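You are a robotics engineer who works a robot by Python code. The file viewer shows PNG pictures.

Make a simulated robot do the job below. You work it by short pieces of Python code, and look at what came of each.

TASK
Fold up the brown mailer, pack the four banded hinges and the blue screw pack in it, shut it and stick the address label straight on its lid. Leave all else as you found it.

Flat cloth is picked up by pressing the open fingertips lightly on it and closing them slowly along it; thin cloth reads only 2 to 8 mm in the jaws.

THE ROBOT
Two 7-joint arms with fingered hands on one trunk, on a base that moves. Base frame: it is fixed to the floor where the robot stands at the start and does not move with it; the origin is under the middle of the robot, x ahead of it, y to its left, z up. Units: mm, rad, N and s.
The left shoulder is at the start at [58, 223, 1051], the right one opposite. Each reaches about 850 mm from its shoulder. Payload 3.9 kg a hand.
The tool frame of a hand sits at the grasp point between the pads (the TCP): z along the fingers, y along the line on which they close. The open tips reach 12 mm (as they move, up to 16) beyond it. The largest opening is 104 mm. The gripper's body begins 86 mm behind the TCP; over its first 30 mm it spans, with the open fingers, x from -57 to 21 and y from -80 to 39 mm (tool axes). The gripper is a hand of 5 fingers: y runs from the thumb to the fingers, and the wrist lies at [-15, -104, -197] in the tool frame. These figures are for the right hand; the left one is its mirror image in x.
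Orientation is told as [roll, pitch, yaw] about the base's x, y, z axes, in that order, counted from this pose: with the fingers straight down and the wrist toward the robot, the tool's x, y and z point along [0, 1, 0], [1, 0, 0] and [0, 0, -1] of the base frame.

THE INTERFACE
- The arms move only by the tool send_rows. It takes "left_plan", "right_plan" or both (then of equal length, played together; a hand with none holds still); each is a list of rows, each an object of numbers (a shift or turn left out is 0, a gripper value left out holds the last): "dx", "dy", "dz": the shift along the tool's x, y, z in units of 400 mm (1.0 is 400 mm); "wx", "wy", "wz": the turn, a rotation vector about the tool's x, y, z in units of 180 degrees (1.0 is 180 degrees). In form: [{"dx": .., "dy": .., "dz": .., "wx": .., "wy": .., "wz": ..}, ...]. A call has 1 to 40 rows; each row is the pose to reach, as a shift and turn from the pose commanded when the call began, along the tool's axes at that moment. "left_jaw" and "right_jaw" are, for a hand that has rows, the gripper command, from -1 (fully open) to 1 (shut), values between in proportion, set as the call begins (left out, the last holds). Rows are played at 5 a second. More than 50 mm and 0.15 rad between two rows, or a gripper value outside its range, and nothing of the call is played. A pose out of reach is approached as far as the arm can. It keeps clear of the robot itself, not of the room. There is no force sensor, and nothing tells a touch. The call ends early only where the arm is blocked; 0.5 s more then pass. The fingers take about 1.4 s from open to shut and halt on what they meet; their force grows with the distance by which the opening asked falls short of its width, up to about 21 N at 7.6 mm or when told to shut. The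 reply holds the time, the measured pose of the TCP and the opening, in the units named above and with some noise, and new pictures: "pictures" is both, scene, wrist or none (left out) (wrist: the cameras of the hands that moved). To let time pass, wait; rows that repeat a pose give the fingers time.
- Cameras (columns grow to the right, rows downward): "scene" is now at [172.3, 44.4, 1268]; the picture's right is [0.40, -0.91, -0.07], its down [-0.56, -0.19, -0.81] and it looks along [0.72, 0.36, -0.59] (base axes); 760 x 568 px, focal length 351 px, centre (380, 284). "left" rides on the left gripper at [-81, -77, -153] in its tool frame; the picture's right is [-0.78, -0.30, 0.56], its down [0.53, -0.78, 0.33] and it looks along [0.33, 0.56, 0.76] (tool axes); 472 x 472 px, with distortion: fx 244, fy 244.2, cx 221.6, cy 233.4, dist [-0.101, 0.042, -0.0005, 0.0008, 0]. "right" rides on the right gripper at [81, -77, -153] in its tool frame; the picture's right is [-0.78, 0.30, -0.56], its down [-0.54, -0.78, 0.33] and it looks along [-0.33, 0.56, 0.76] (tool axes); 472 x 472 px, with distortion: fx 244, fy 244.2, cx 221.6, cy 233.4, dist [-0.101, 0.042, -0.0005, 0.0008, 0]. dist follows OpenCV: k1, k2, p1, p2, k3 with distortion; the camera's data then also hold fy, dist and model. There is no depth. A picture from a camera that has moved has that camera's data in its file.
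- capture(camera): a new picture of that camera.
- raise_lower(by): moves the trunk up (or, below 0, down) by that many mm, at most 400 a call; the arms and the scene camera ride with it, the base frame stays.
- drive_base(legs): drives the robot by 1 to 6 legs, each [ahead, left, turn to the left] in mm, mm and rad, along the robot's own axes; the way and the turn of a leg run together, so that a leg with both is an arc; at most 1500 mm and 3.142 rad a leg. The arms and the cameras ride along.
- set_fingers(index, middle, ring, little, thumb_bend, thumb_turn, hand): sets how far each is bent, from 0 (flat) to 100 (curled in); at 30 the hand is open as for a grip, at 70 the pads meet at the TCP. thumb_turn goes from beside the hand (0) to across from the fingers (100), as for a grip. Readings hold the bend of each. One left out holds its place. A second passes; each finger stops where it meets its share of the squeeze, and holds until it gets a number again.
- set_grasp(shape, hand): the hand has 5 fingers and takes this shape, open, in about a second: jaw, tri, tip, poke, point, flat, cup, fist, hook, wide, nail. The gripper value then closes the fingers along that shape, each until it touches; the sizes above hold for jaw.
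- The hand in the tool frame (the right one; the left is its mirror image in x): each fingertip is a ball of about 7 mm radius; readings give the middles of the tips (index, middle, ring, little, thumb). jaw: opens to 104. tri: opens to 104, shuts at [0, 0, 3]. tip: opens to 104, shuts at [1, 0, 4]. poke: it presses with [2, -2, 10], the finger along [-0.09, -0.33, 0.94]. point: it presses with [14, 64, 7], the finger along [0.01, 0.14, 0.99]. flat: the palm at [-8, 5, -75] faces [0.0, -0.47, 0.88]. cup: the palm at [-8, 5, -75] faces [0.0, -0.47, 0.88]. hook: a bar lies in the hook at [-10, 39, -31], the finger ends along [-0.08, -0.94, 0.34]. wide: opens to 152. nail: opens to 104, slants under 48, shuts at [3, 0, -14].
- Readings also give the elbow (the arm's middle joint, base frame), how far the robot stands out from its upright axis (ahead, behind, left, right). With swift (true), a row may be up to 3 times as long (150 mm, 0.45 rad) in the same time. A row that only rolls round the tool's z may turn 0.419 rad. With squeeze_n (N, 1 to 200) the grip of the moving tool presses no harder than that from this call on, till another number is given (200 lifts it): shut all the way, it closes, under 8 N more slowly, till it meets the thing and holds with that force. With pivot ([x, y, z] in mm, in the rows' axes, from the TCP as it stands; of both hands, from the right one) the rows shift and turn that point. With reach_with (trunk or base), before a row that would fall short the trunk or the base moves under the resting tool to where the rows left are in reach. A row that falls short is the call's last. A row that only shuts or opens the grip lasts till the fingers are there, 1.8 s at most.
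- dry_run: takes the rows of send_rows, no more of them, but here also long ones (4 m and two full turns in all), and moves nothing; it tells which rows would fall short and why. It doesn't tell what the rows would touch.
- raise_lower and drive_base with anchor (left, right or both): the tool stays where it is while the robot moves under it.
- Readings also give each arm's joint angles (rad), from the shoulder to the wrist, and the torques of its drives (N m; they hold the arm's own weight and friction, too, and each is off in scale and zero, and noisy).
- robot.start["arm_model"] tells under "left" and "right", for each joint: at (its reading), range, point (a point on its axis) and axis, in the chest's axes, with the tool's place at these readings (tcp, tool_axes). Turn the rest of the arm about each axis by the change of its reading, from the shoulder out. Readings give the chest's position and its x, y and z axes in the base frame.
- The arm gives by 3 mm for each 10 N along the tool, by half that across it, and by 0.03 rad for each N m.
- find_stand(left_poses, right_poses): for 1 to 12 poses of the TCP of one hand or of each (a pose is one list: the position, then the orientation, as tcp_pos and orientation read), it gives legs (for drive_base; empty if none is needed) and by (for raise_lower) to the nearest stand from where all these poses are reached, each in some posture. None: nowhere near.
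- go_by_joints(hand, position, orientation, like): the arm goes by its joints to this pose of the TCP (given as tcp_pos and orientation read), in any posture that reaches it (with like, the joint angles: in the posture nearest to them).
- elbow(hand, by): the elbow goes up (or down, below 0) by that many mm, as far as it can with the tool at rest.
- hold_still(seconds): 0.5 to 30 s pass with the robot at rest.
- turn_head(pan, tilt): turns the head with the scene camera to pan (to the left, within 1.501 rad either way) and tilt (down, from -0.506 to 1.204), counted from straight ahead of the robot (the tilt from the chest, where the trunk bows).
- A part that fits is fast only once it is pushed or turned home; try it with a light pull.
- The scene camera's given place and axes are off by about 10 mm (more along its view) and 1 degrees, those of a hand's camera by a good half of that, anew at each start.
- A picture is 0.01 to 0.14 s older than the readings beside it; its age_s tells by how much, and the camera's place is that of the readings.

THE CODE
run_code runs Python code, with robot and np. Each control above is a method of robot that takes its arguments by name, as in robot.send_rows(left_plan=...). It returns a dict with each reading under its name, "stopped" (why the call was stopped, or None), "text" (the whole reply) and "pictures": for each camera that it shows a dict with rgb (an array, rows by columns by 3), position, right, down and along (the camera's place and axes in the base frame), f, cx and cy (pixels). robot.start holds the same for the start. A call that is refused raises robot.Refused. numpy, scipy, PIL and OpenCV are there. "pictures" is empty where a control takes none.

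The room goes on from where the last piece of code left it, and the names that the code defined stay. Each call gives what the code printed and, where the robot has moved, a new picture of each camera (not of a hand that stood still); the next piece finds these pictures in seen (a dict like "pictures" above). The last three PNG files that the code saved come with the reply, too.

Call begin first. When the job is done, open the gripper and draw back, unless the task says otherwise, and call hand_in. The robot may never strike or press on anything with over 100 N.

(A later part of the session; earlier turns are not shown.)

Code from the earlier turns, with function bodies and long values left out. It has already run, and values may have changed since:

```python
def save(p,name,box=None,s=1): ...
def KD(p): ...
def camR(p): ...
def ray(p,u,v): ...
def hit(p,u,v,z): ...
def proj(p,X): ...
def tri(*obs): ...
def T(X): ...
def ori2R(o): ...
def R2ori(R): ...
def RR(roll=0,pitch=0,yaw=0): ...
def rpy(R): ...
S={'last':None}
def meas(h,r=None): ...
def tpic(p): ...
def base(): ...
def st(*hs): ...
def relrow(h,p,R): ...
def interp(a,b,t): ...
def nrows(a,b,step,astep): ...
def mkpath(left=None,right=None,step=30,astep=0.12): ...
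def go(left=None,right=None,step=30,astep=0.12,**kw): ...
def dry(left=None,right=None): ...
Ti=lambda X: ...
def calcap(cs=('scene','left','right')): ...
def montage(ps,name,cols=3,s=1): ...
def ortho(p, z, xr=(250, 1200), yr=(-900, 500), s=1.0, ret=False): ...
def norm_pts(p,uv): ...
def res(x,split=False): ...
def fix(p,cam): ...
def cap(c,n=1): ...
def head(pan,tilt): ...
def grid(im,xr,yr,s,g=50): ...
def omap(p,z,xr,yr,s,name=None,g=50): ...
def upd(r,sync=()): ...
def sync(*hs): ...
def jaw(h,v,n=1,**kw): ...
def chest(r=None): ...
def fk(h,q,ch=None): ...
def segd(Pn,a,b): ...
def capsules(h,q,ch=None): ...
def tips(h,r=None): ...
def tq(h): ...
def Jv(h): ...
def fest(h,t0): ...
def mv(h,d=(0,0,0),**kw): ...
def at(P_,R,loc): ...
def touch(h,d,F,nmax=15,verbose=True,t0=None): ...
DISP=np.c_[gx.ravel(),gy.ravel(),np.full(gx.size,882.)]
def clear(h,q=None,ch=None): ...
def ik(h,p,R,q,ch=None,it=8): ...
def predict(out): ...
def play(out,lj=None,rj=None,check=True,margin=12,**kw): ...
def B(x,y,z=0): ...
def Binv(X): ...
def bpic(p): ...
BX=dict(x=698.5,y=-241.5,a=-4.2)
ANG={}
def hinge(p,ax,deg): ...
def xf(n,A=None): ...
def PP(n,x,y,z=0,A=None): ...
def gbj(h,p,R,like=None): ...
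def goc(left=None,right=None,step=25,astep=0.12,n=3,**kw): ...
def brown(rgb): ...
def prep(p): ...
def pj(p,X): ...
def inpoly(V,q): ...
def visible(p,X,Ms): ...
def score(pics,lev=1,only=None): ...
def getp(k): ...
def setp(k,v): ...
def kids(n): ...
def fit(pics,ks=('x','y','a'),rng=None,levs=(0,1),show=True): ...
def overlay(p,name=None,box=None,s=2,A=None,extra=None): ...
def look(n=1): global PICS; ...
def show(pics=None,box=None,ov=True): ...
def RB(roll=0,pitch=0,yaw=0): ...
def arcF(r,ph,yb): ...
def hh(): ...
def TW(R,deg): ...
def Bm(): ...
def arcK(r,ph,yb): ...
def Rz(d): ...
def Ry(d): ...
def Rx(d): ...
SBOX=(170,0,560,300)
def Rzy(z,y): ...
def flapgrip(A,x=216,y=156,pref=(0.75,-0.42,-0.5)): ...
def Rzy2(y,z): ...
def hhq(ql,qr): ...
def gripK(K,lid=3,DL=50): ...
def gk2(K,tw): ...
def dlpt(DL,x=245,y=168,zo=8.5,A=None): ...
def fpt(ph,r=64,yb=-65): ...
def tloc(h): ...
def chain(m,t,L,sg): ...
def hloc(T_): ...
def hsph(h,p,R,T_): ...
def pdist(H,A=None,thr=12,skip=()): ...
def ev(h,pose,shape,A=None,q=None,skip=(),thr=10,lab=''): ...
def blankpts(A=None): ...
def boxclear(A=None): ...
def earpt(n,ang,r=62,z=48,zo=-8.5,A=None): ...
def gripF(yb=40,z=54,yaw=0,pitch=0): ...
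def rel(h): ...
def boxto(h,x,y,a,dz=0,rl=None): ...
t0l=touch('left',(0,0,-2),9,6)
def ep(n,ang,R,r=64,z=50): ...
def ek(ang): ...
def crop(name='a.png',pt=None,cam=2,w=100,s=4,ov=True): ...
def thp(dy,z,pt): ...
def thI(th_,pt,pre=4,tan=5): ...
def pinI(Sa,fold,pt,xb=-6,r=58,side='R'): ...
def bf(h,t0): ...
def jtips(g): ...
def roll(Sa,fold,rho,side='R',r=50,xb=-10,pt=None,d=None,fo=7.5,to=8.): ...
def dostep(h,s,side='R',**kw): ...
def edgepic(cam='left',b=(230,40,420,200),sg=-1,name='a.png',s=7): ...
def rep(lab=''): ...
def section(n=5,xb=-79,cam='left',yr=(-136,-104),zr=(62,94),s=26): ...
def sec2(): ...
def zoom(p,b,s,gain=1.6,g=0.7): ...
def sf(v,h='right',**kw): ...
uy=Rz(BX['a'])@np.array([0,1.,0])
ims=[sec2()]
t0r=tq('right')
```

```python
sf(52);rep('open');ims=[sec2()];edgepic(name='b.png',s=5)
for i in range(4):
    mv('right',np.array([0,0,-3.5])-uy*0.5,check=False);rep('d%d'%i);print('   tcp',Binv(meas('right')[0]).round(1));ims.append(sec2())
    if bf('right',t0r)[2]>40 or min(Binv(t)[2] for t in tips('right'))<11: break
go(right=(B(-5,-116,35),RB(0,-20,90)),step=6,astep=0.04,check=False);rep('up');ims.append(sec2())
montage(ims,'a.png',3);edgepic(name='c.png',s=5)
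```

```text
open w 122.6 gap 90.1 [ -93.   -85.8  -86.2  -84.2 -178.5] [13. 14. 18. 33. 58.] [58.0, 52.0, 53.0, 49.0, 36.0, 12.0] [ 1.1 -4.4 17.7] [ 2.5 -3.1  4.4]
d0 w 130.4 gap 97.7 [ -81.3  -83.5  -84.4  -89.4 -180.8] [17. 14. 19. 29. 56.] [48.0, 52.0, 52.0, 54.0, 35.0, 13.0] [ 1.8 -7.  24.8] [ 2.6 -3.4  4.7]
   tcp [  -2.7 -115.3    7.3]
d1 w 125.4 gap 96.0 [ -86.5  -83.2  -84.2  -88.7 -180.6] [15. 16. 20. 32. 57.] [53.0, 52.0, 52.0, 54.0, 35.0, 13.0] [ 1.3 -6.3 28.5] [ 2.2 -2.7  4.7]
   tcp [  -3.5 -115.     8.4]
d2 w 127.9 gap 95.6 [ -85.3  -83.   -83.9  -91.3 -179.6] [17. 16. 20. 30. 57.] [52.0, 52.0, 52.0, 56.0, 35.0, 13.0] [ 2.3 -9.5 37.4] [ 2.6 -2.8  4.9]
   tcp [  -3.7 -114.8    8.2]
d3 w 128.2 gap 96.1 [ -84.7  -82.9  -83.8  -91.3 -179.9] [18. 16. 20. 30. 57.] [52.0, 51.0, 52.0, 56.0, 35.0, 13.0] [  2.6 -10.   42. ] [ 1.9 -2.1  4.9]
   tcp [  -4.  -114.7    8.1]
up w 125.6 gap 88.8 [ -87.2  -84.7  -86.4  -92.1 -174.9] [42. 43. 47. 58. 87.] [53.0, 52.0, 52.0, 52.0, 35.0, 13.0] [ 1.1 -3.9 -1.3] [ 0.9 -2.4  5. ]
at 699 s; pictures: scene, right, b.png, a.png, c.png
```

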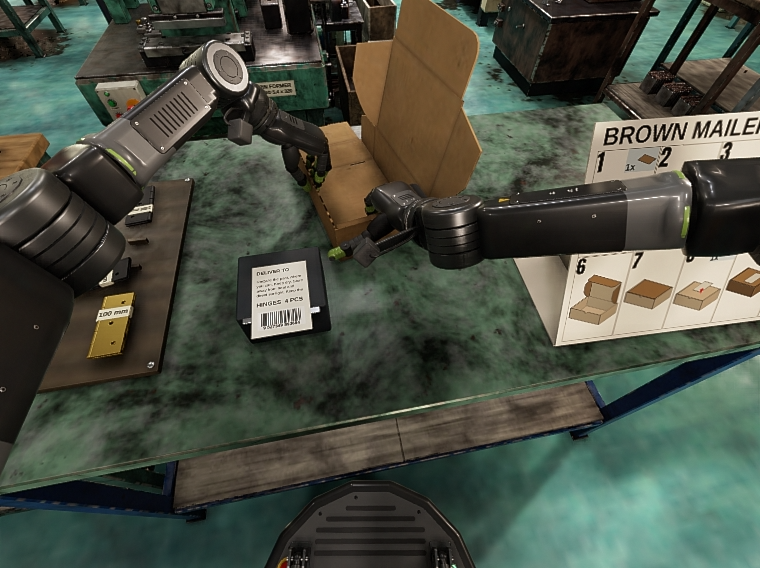

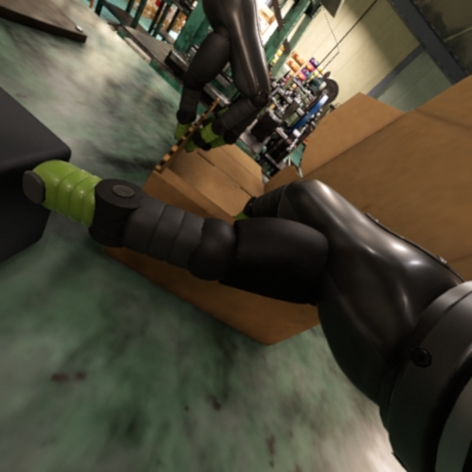

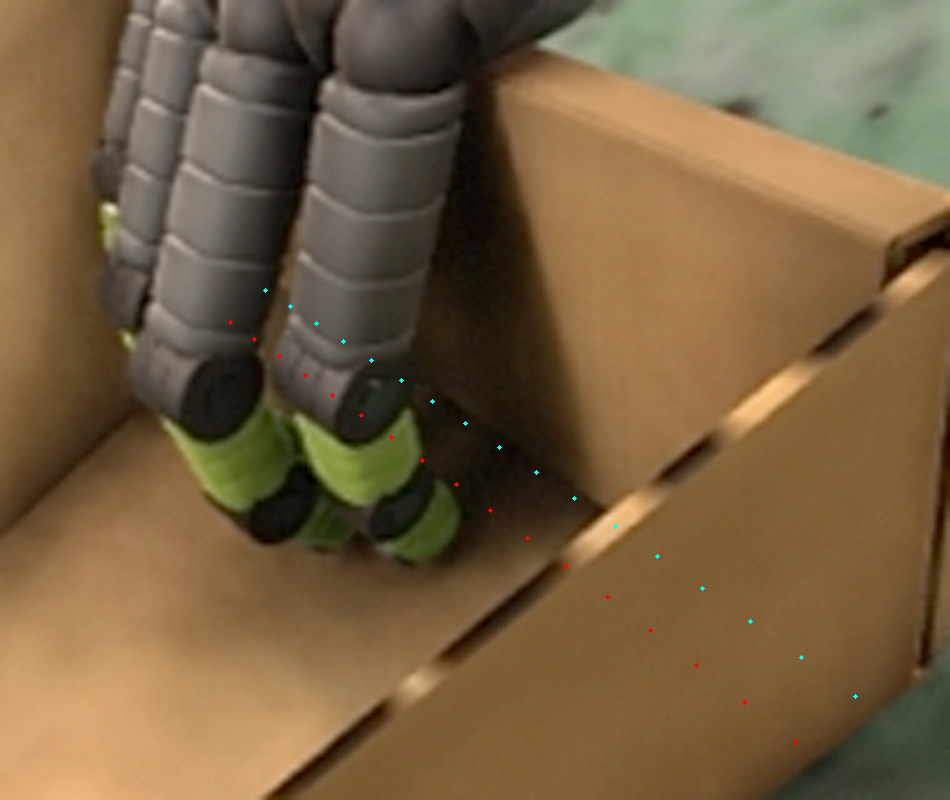

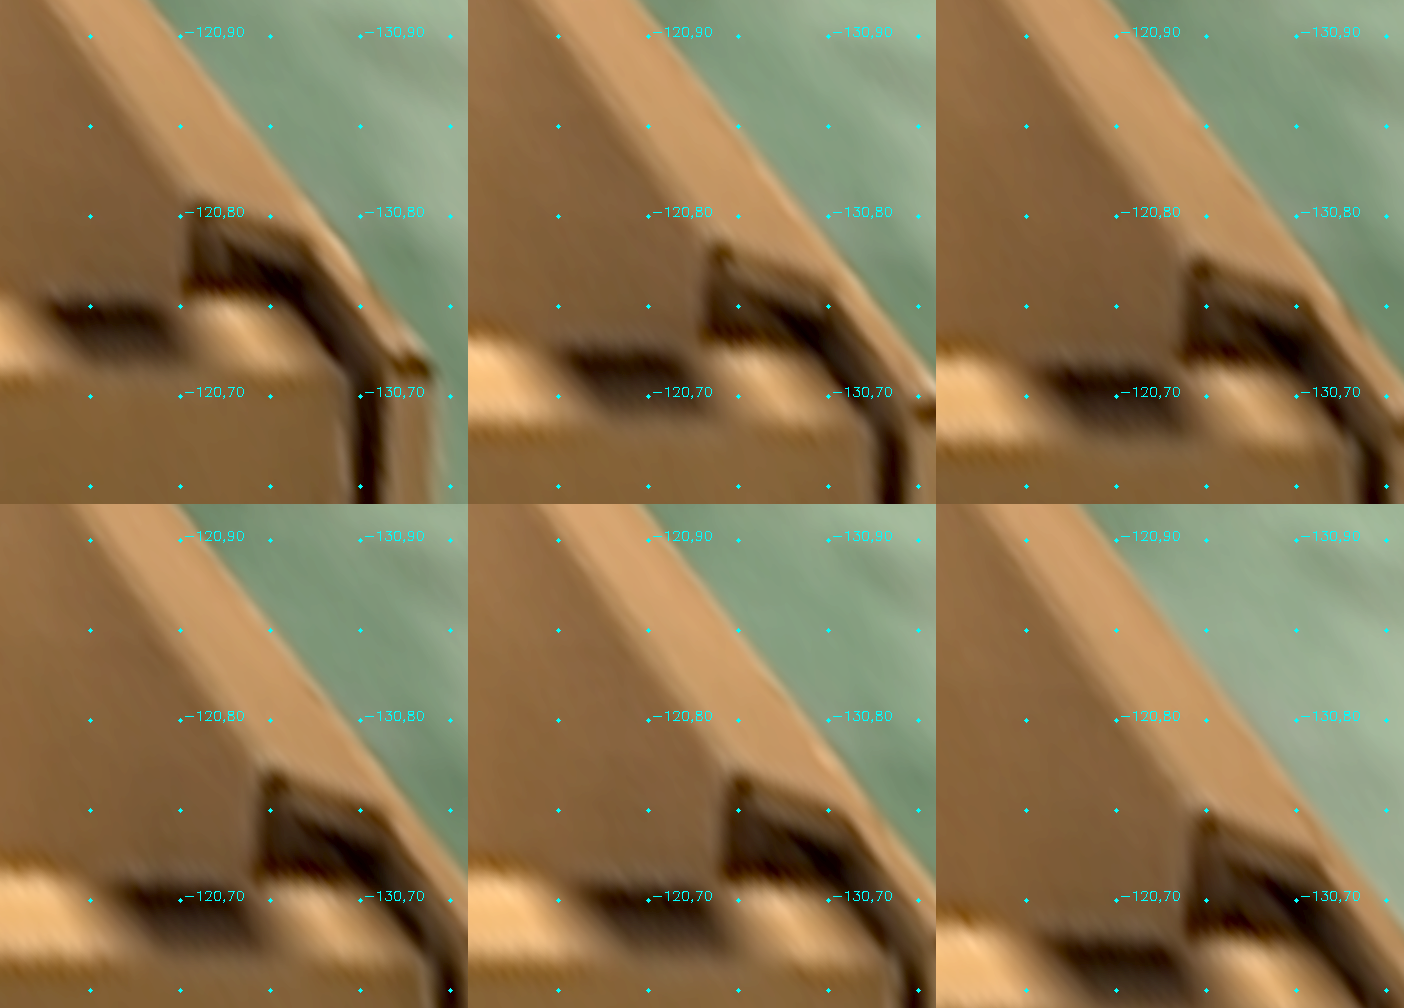

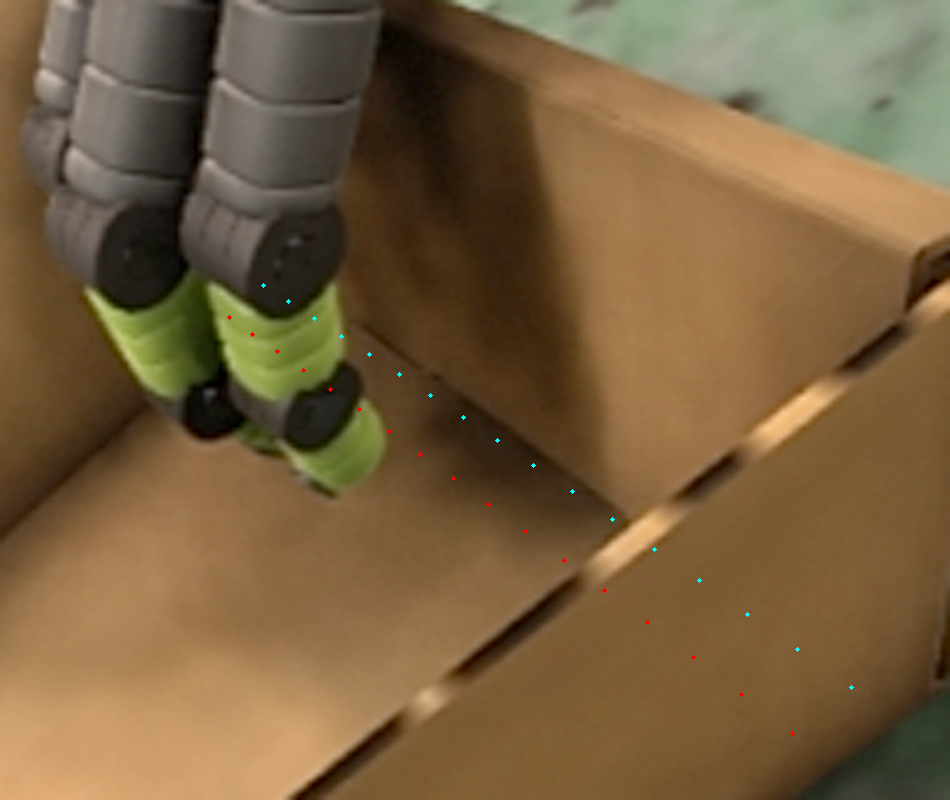

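```python
mv('right',(0,0,50));mv('right',np.array([-20,-10,40]))
upd(robot.set_grasp(shape='jaw',hand='right'),('right',))
goc(right=([480,-275,960],RB(0,-15,85)))
ANG.update(SR=90,TR=72,IR=108)
look(3);fit(PICS,('x','y','a','F','K','lid','SR'),{'a':(-84,-74),'F':(82,94),'K':(80,92)});show()
save(zoom(PICS[1],(220,30,440,200),6,1.8),'c.png')
```

```text
{'x': 683.4, 'y': -202.8, 'a': -78.4, 'F': 87.6, 'K': 85.0, 'lid': -3.9, 'SR': 88.0} 484.6
at 704 s; pictures: scene, right, a.png, b.png, c.png
```

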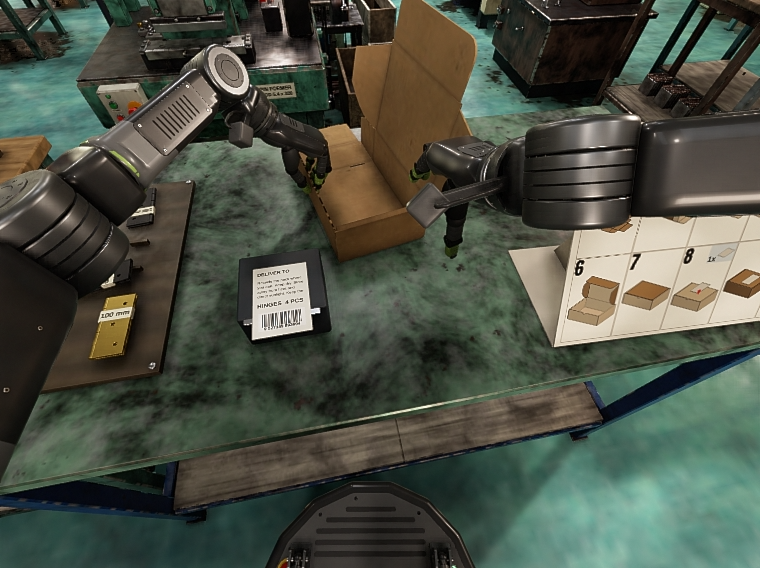

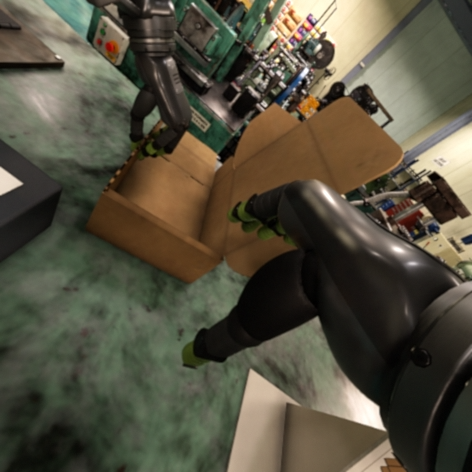

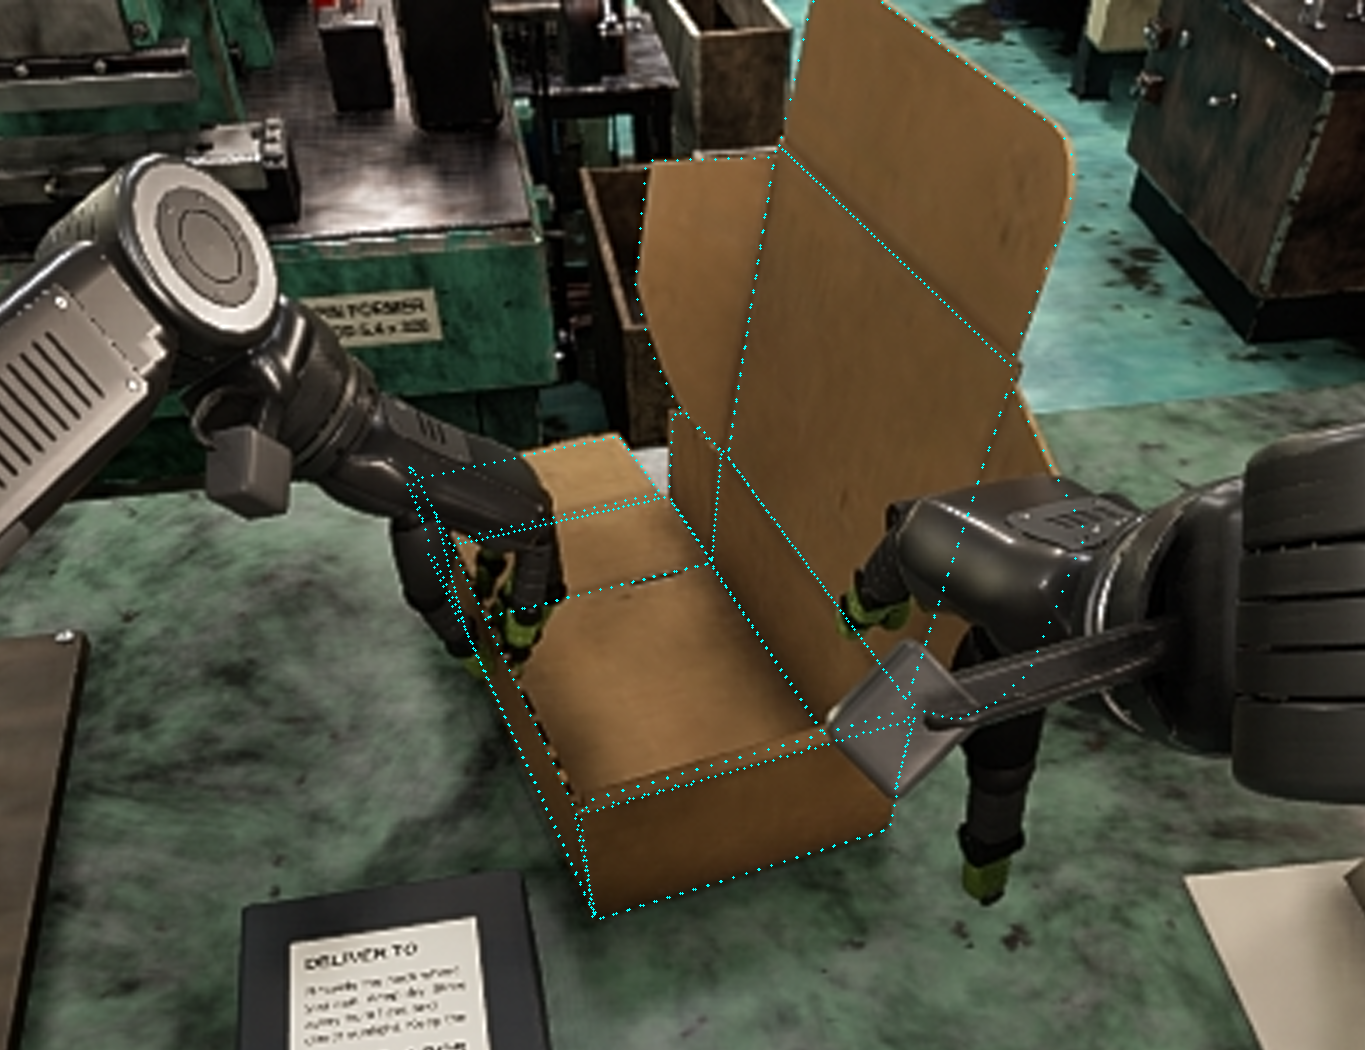

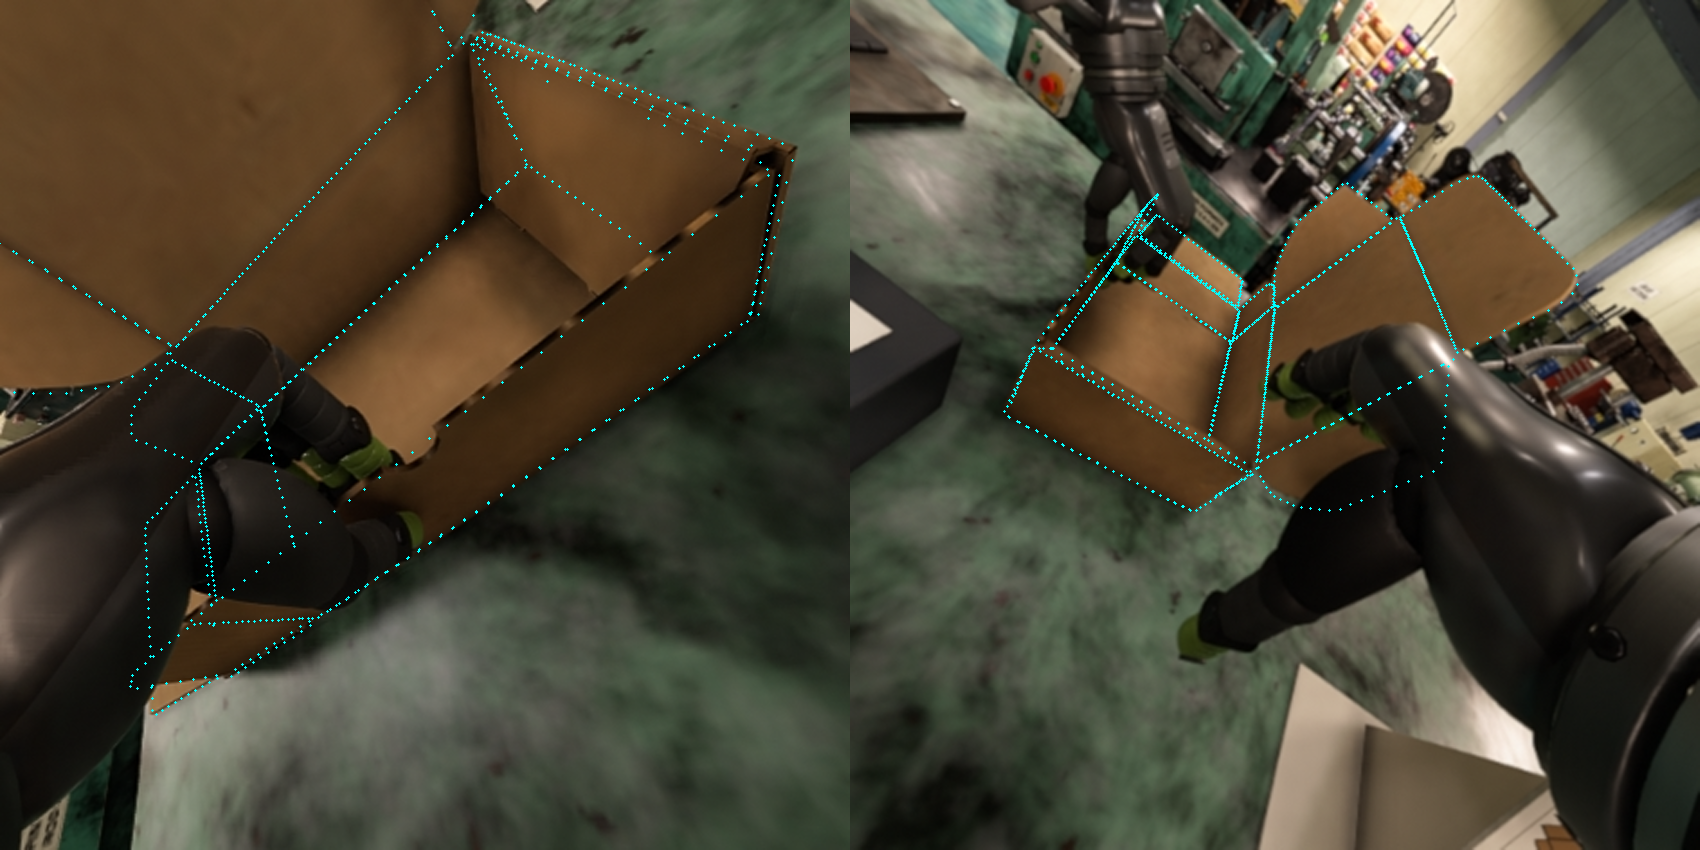

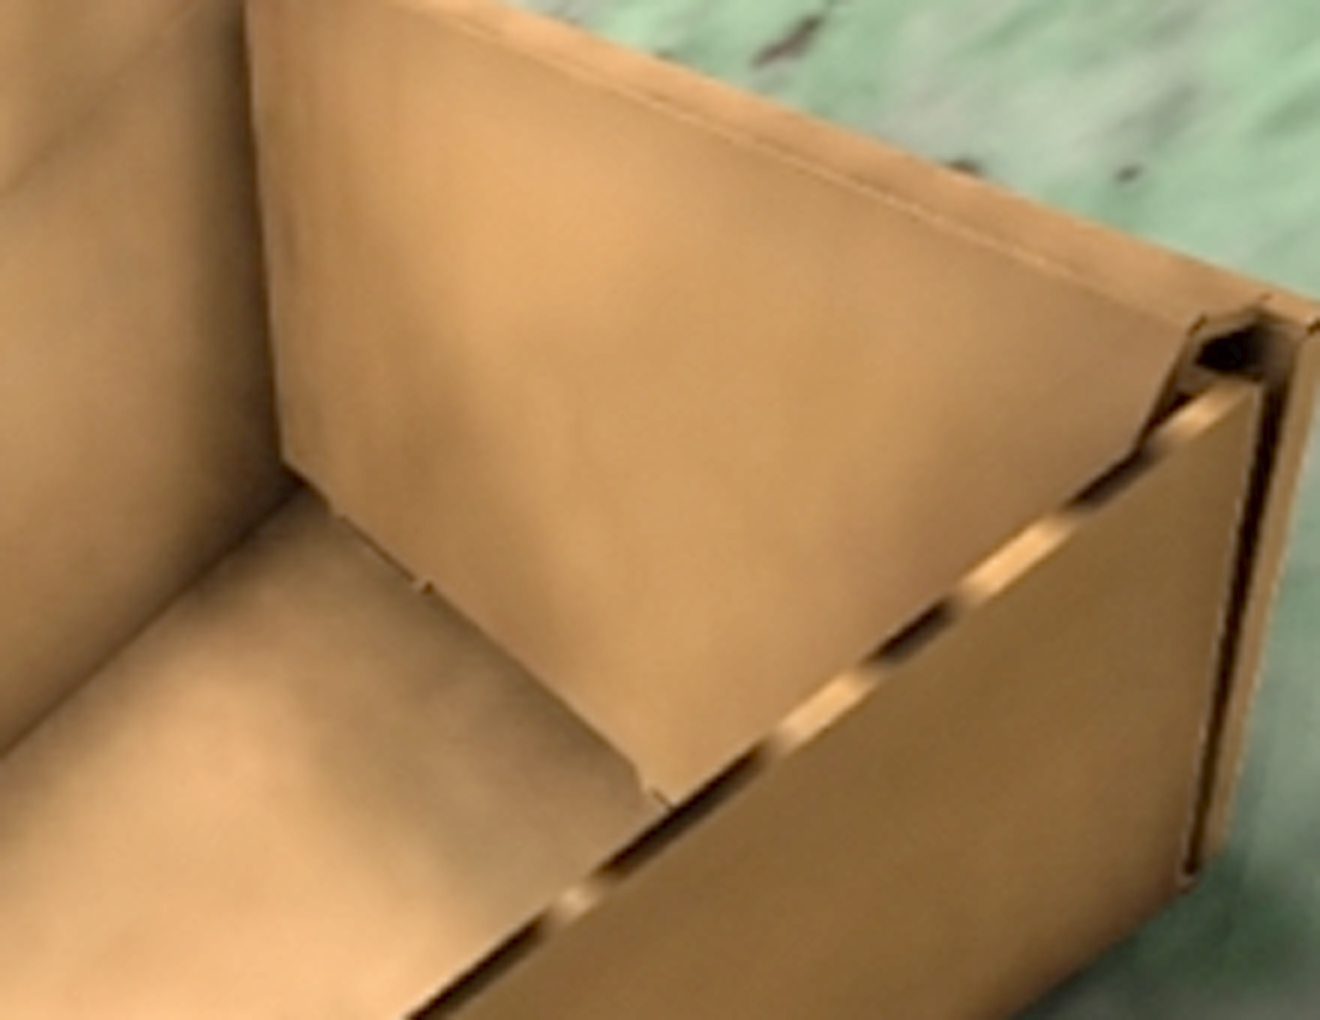

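```python
for tn,bd in ((100,70),(100,80),(100,90),(80,80),(80,70),(65,75),(65,85)):
    upd(robot.set_fingers(thumb_turn=tn,thumb_bend=bd,hand='right'),());upd(robot.hold_still(seconds=0.8),());print(tn,bd,tloc('right')[4].round(1),S['last']['right_bend'])
upd(robot.set_fingers(thumb_turn=100,thumb_bend=30,hand='right'),())
for v in (70,76,82,88):
    sf(v);upd(robot.hold_still(seconds=0.5),());print(v,tloc('right')[:4].round(1).tolist())
```

```text
100 70 [ 0.1 -7.6  3.5] [30.0, 30.0, 30.0, 30.0, 72.0, 100.0]
100 80 [ 3.8 10.5 -5.2] [30.0, 30.0, 30.0, 30.0, 82.0, 100.0]
100 90 [ 20.   20.9 -16.3] [30.0, 30.0, 30.0, 30.0, 100.0, 62.0]
80 80 [37.1 -0.1 -3.6] [30.0, 30.0, 30.0, 31.0, 82.0, 54.0]
80 70 [ 24.9 -10.2   2.2] [30.0, 30.0, 30.0, 31.0, 73.0, 86.0]
65 75 [41.1 -5.2 -4. ] [30.0, 30.0, 30.0, 29.0, 79.0, 51.0]
65 85 [ 45.    9.  -11.6] [30.0, 30.0, 30.0, 29.0, 88.0, 41.0]
70 [[6.1, 7.3, 4.0], [-11.8, 11.9, 5.0], [-27.5, 7.9, -0.1], [-42.7, 9.8, -12.7]]
76 [[4.8, -5.8, -4.9], [-10.0, -3.2, -7.8], [-26.0, -5.2, -10.8], [-36.7, -2.4, -19.9]]
82 [[3.7, -14.1, -18.6], [-9.0, -11.6, -19.8], [-25.3, -13.8, -23.6], [-34.5, -9.9, -31.0]]
88 [[4.0, -16.3, -34.3], [-8.9, -13.9, -34.6], [-23.3, -16.9, -38.3], [-33.4, -14.4, -45.2]]
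at 727 s; pictures: scene, right
```

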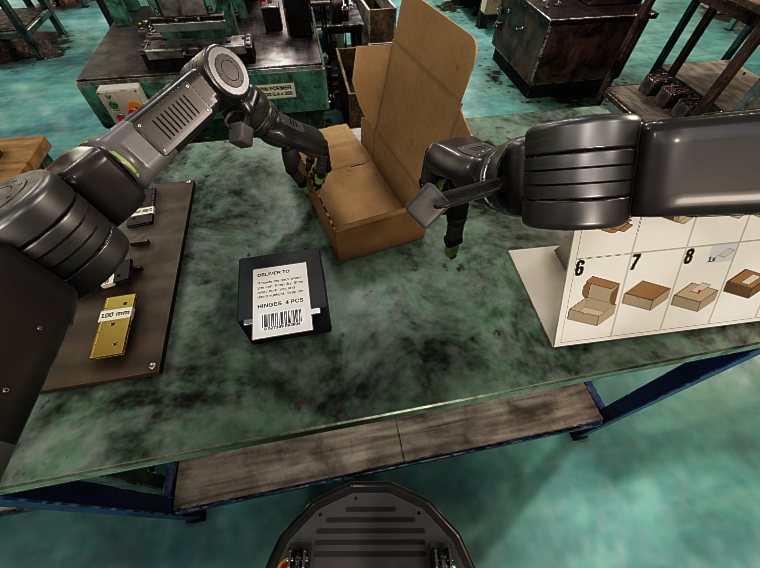

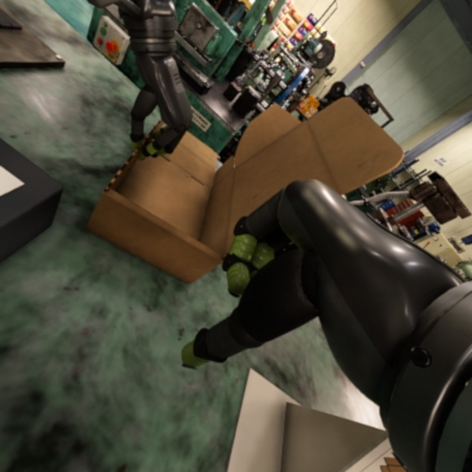

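```python
upd(robot.set_fingers(thumb_turn=35,thumb_bend=28,index=58,middle=58,ring=58,little=58,hand='right'),());upd(robot.hold_still(seconds=2),());print(tloc('right').round(),S['last']['right_bend'])
ux=Rz(BX['a'])@np.array([1.,0,0]);uy=Rz(BX['a'])@np.array([0,1.,0])
mv('left',ux*2.5+np.array([0,0,-2]));print(bf('left',t0l))
look(2);ANG.update(TR=60,IR=98);fit(PICS,('x','y','a','F','K'))
Rq=RB(0,-26,90);q=None
for y,z in ((-104,120),(-104,60),(-104,30),(-99,14)):
    q=ev('right',(B(0,y,z),Rq),tloc('right'),q=q)
print(DISP[np.argmin(np.linalg.norm(DISP-(B(0,-100,30)+Rq@tloc('right')[4]),axis=1))],B(0,-100,30)+Rq@tloc('right')[4])
```

```text
[[  6.  24.   4.]
 [-11.  24.   3.]
 [-27.  25.  -0.]
 [-43.  26. -12.]
 [ 88. -51. -36.]] [57.0, 57.0, 57.0, 57.0, 34.0, 35.0]
[-2.1  0.1  8.3]
{'x': 684.7, 'y': -203.2, 'a': -78.2, 'F': 89.4, 'K': 85.0} 455.1
 right [ 583. -225.  918.] e0.000 [ 2.   0.5 -2.   1.9  0.5 -0.9  1.6] [ 79 122 154] {}
 right [ 583. -225.  858.] e0.000 [ 1.8  0.5 -2.   1.9  0.3 -0.9  1.7] [54 68 94] {'disp': (27, 14)}
 right [ 583. -225.  828.] e0.000 [ 1.7  0.5 -2.   1.8  0.2 -0.9  1.7] [42 45 64] {'TR': (9, 5), 'IR': (9, 5)}
 right [ 588. -223.  812.] e0.002 [ 1.7  0.5 -2.   1.8  0.2 -0.9  1.7] [35 34 48] {'eKR': (-1, 5), 'SR': (-1, 5), 'TR': (-6, 5), 'IR': (-6, 5)}
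[ 512.4 -120.   882. ] [ 508.41  -150.356  838.713]
at 731 s; pictures: scene, right
```

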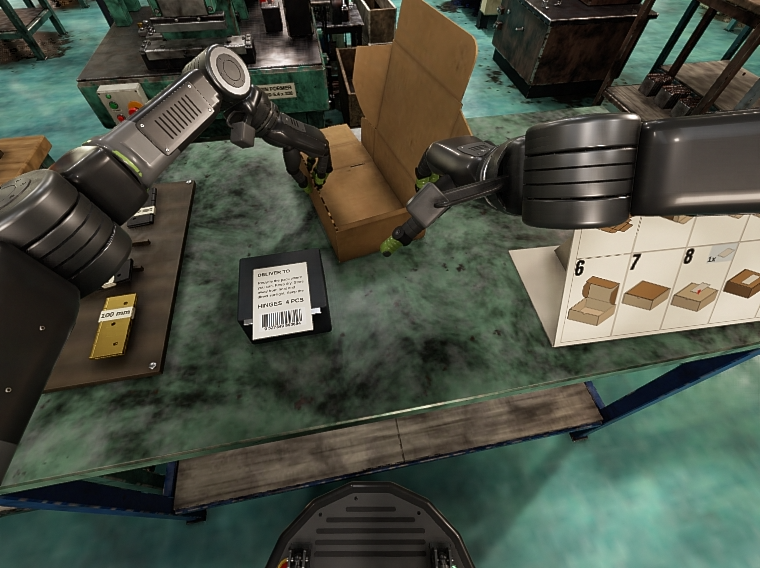

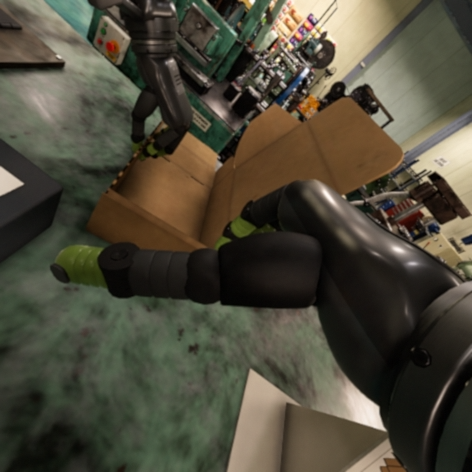

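```python
import inspect
look(2); show(False) if 'ov' in inspect.signature(show).parameters else None
```

```text
at 731 s; pictures: a.png, b.png
```

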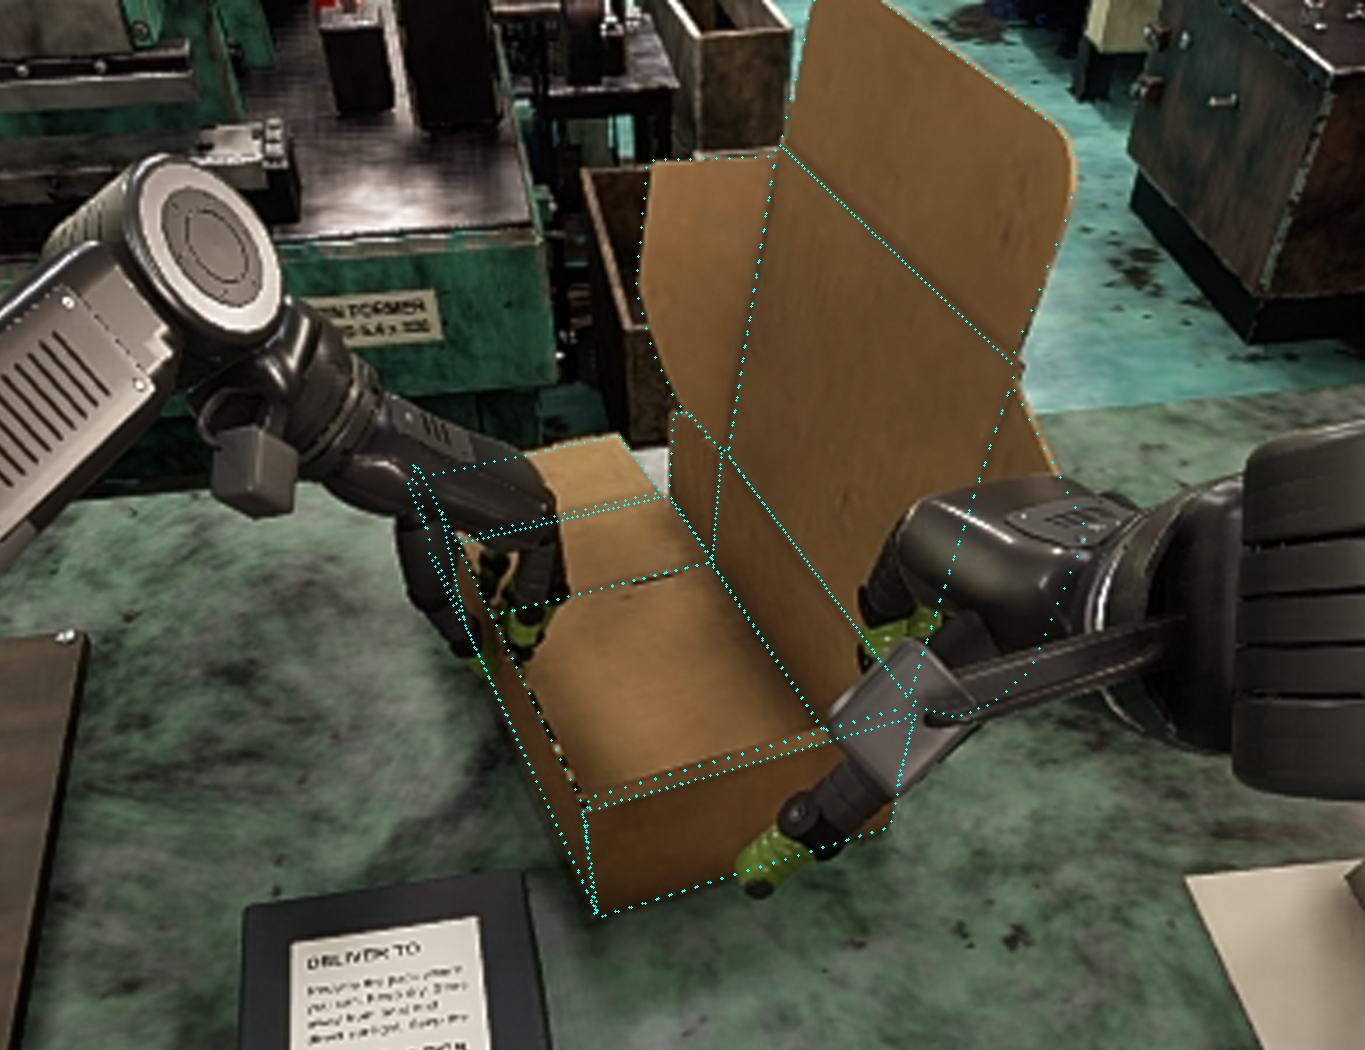

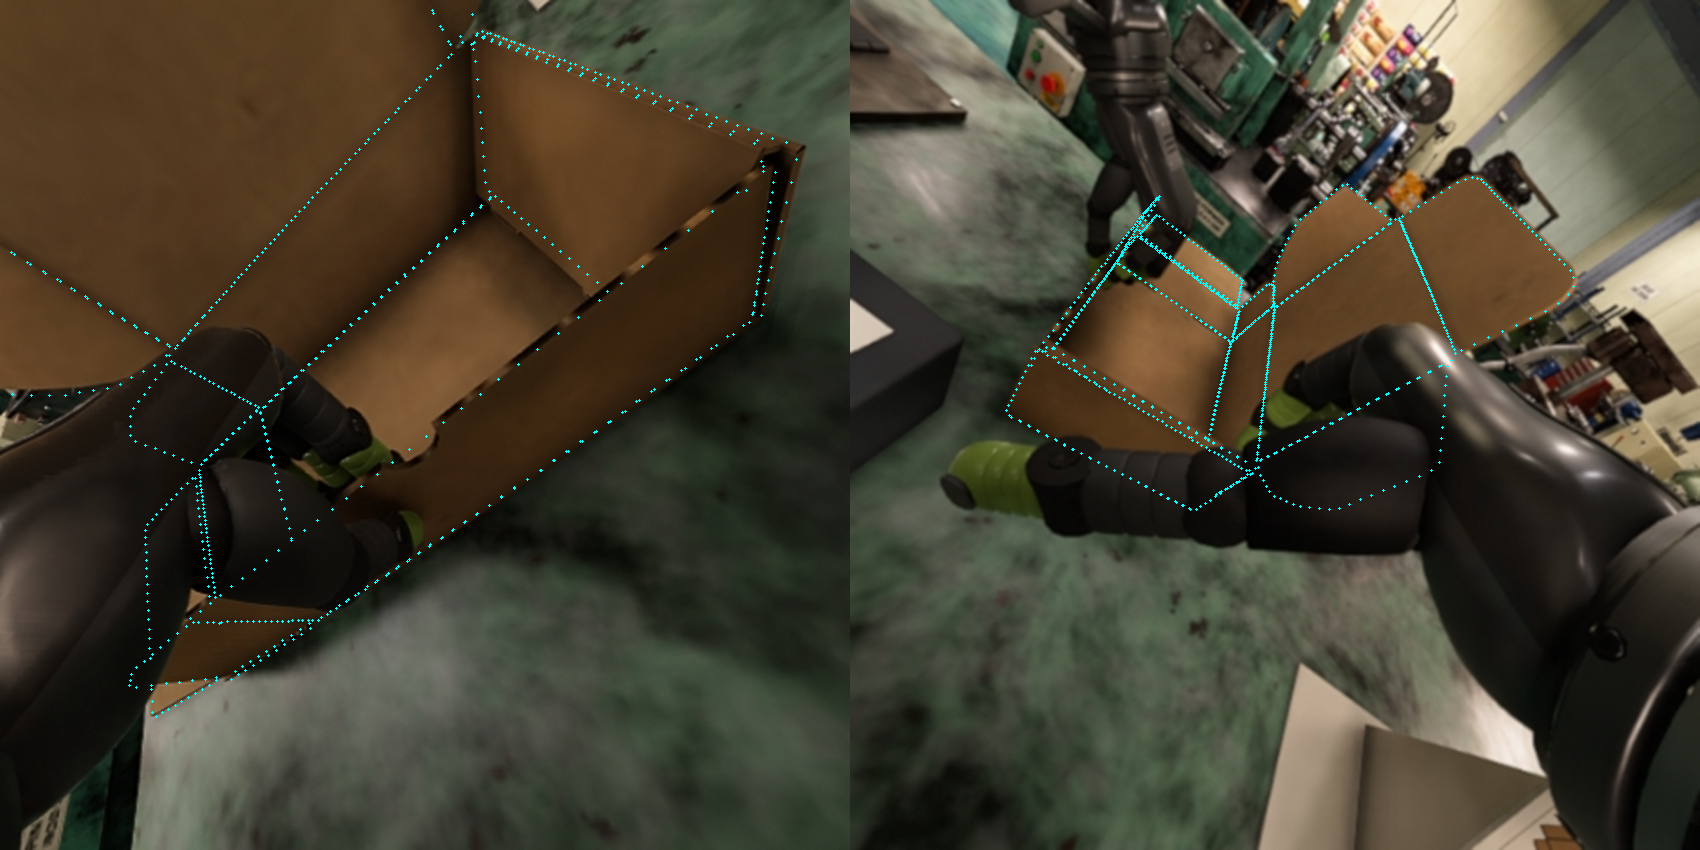

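```python
Rq=RB(0,-26,90)
goc(right=[(B(0,-104,120),Rq),(B(0,-104,60),Rq),(B(0,-104,34),Rq)],step=15)
t0r=tq('right');rep('34')
for z in (28,24):
    go(right=(B(0,-103,z),Rq),step=7);rep(z)
st()
save(sec2(),'c.png');edgepic();save(cap('scene'),'b.png',SBOX,3)
```

```text
34 w 103.1 gap 84.2 [ -82.4  -82.6  -83.5  -87.9 -167.1] [43. 44. 48. 59. 46.] [57.0, 57.0, 57.0, 57.0, 34.0, 35.0] [0. 0. 0.] [-0.9 -0.3  8.1]
28 w 103.1 gap 84.2 [ -82.2  -82.4  -83.3  -87.7 -166.8] [39. 40. 43. 55. 42.] [57.0, 57.0, 57.0, 57.0, 34.0, 35.0] [ 0.3 -1.3  0.4] [-0.7  0.1  7.3]
24 w 103.1 gap 84.3 [ -82.3  -82.4  -83.3  -87.7 -166.9] [32. 34. 37. 48. 36.] [57.0, 57.0, 57.0, 57.0, 34.0, 35.0] [-0.1 -1.4  0.2] [-0.5  0.1  7.3]
left: p=[ 698.9 -119.2  846.4] rpy=[  0.1  -0.1 -83.8] err=[1.2 1.7 4. ] rot=[-0.1 -0.1  0. ] w=0.1 elbow=[ 432.  121. 1036.]
    q [1.571, 0.276, -1.269, 0.634, 1.815, -1.246, -1.018] bend [70.0, 71.0, 72.0, 72.0, 69.0, 100.0]
right: p=[ 580.9 -221.4  824.1] rpy=[ -0.2 -26.1  11.8] err=[-2.9  2.9  1.7] rot=[-0.1 -0.1 -0.1] w=103.1 elbow=[ 283. -523. 1078.]
    q [1.747, 0.501, -2.0, 1.861, 0.202, -0.881, 1.719] bend [57.0, 57.0, 57.0, 57.0, 34.0, 35.0]
  t 737.6 base (array([ 10.801, -98.08 ]), -0.19499999999999995) chest [  23. -100. 1080.] [-197.0, 194.0]
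at 738 s; pictures: scene, right, c.png, a.png, b.png
```

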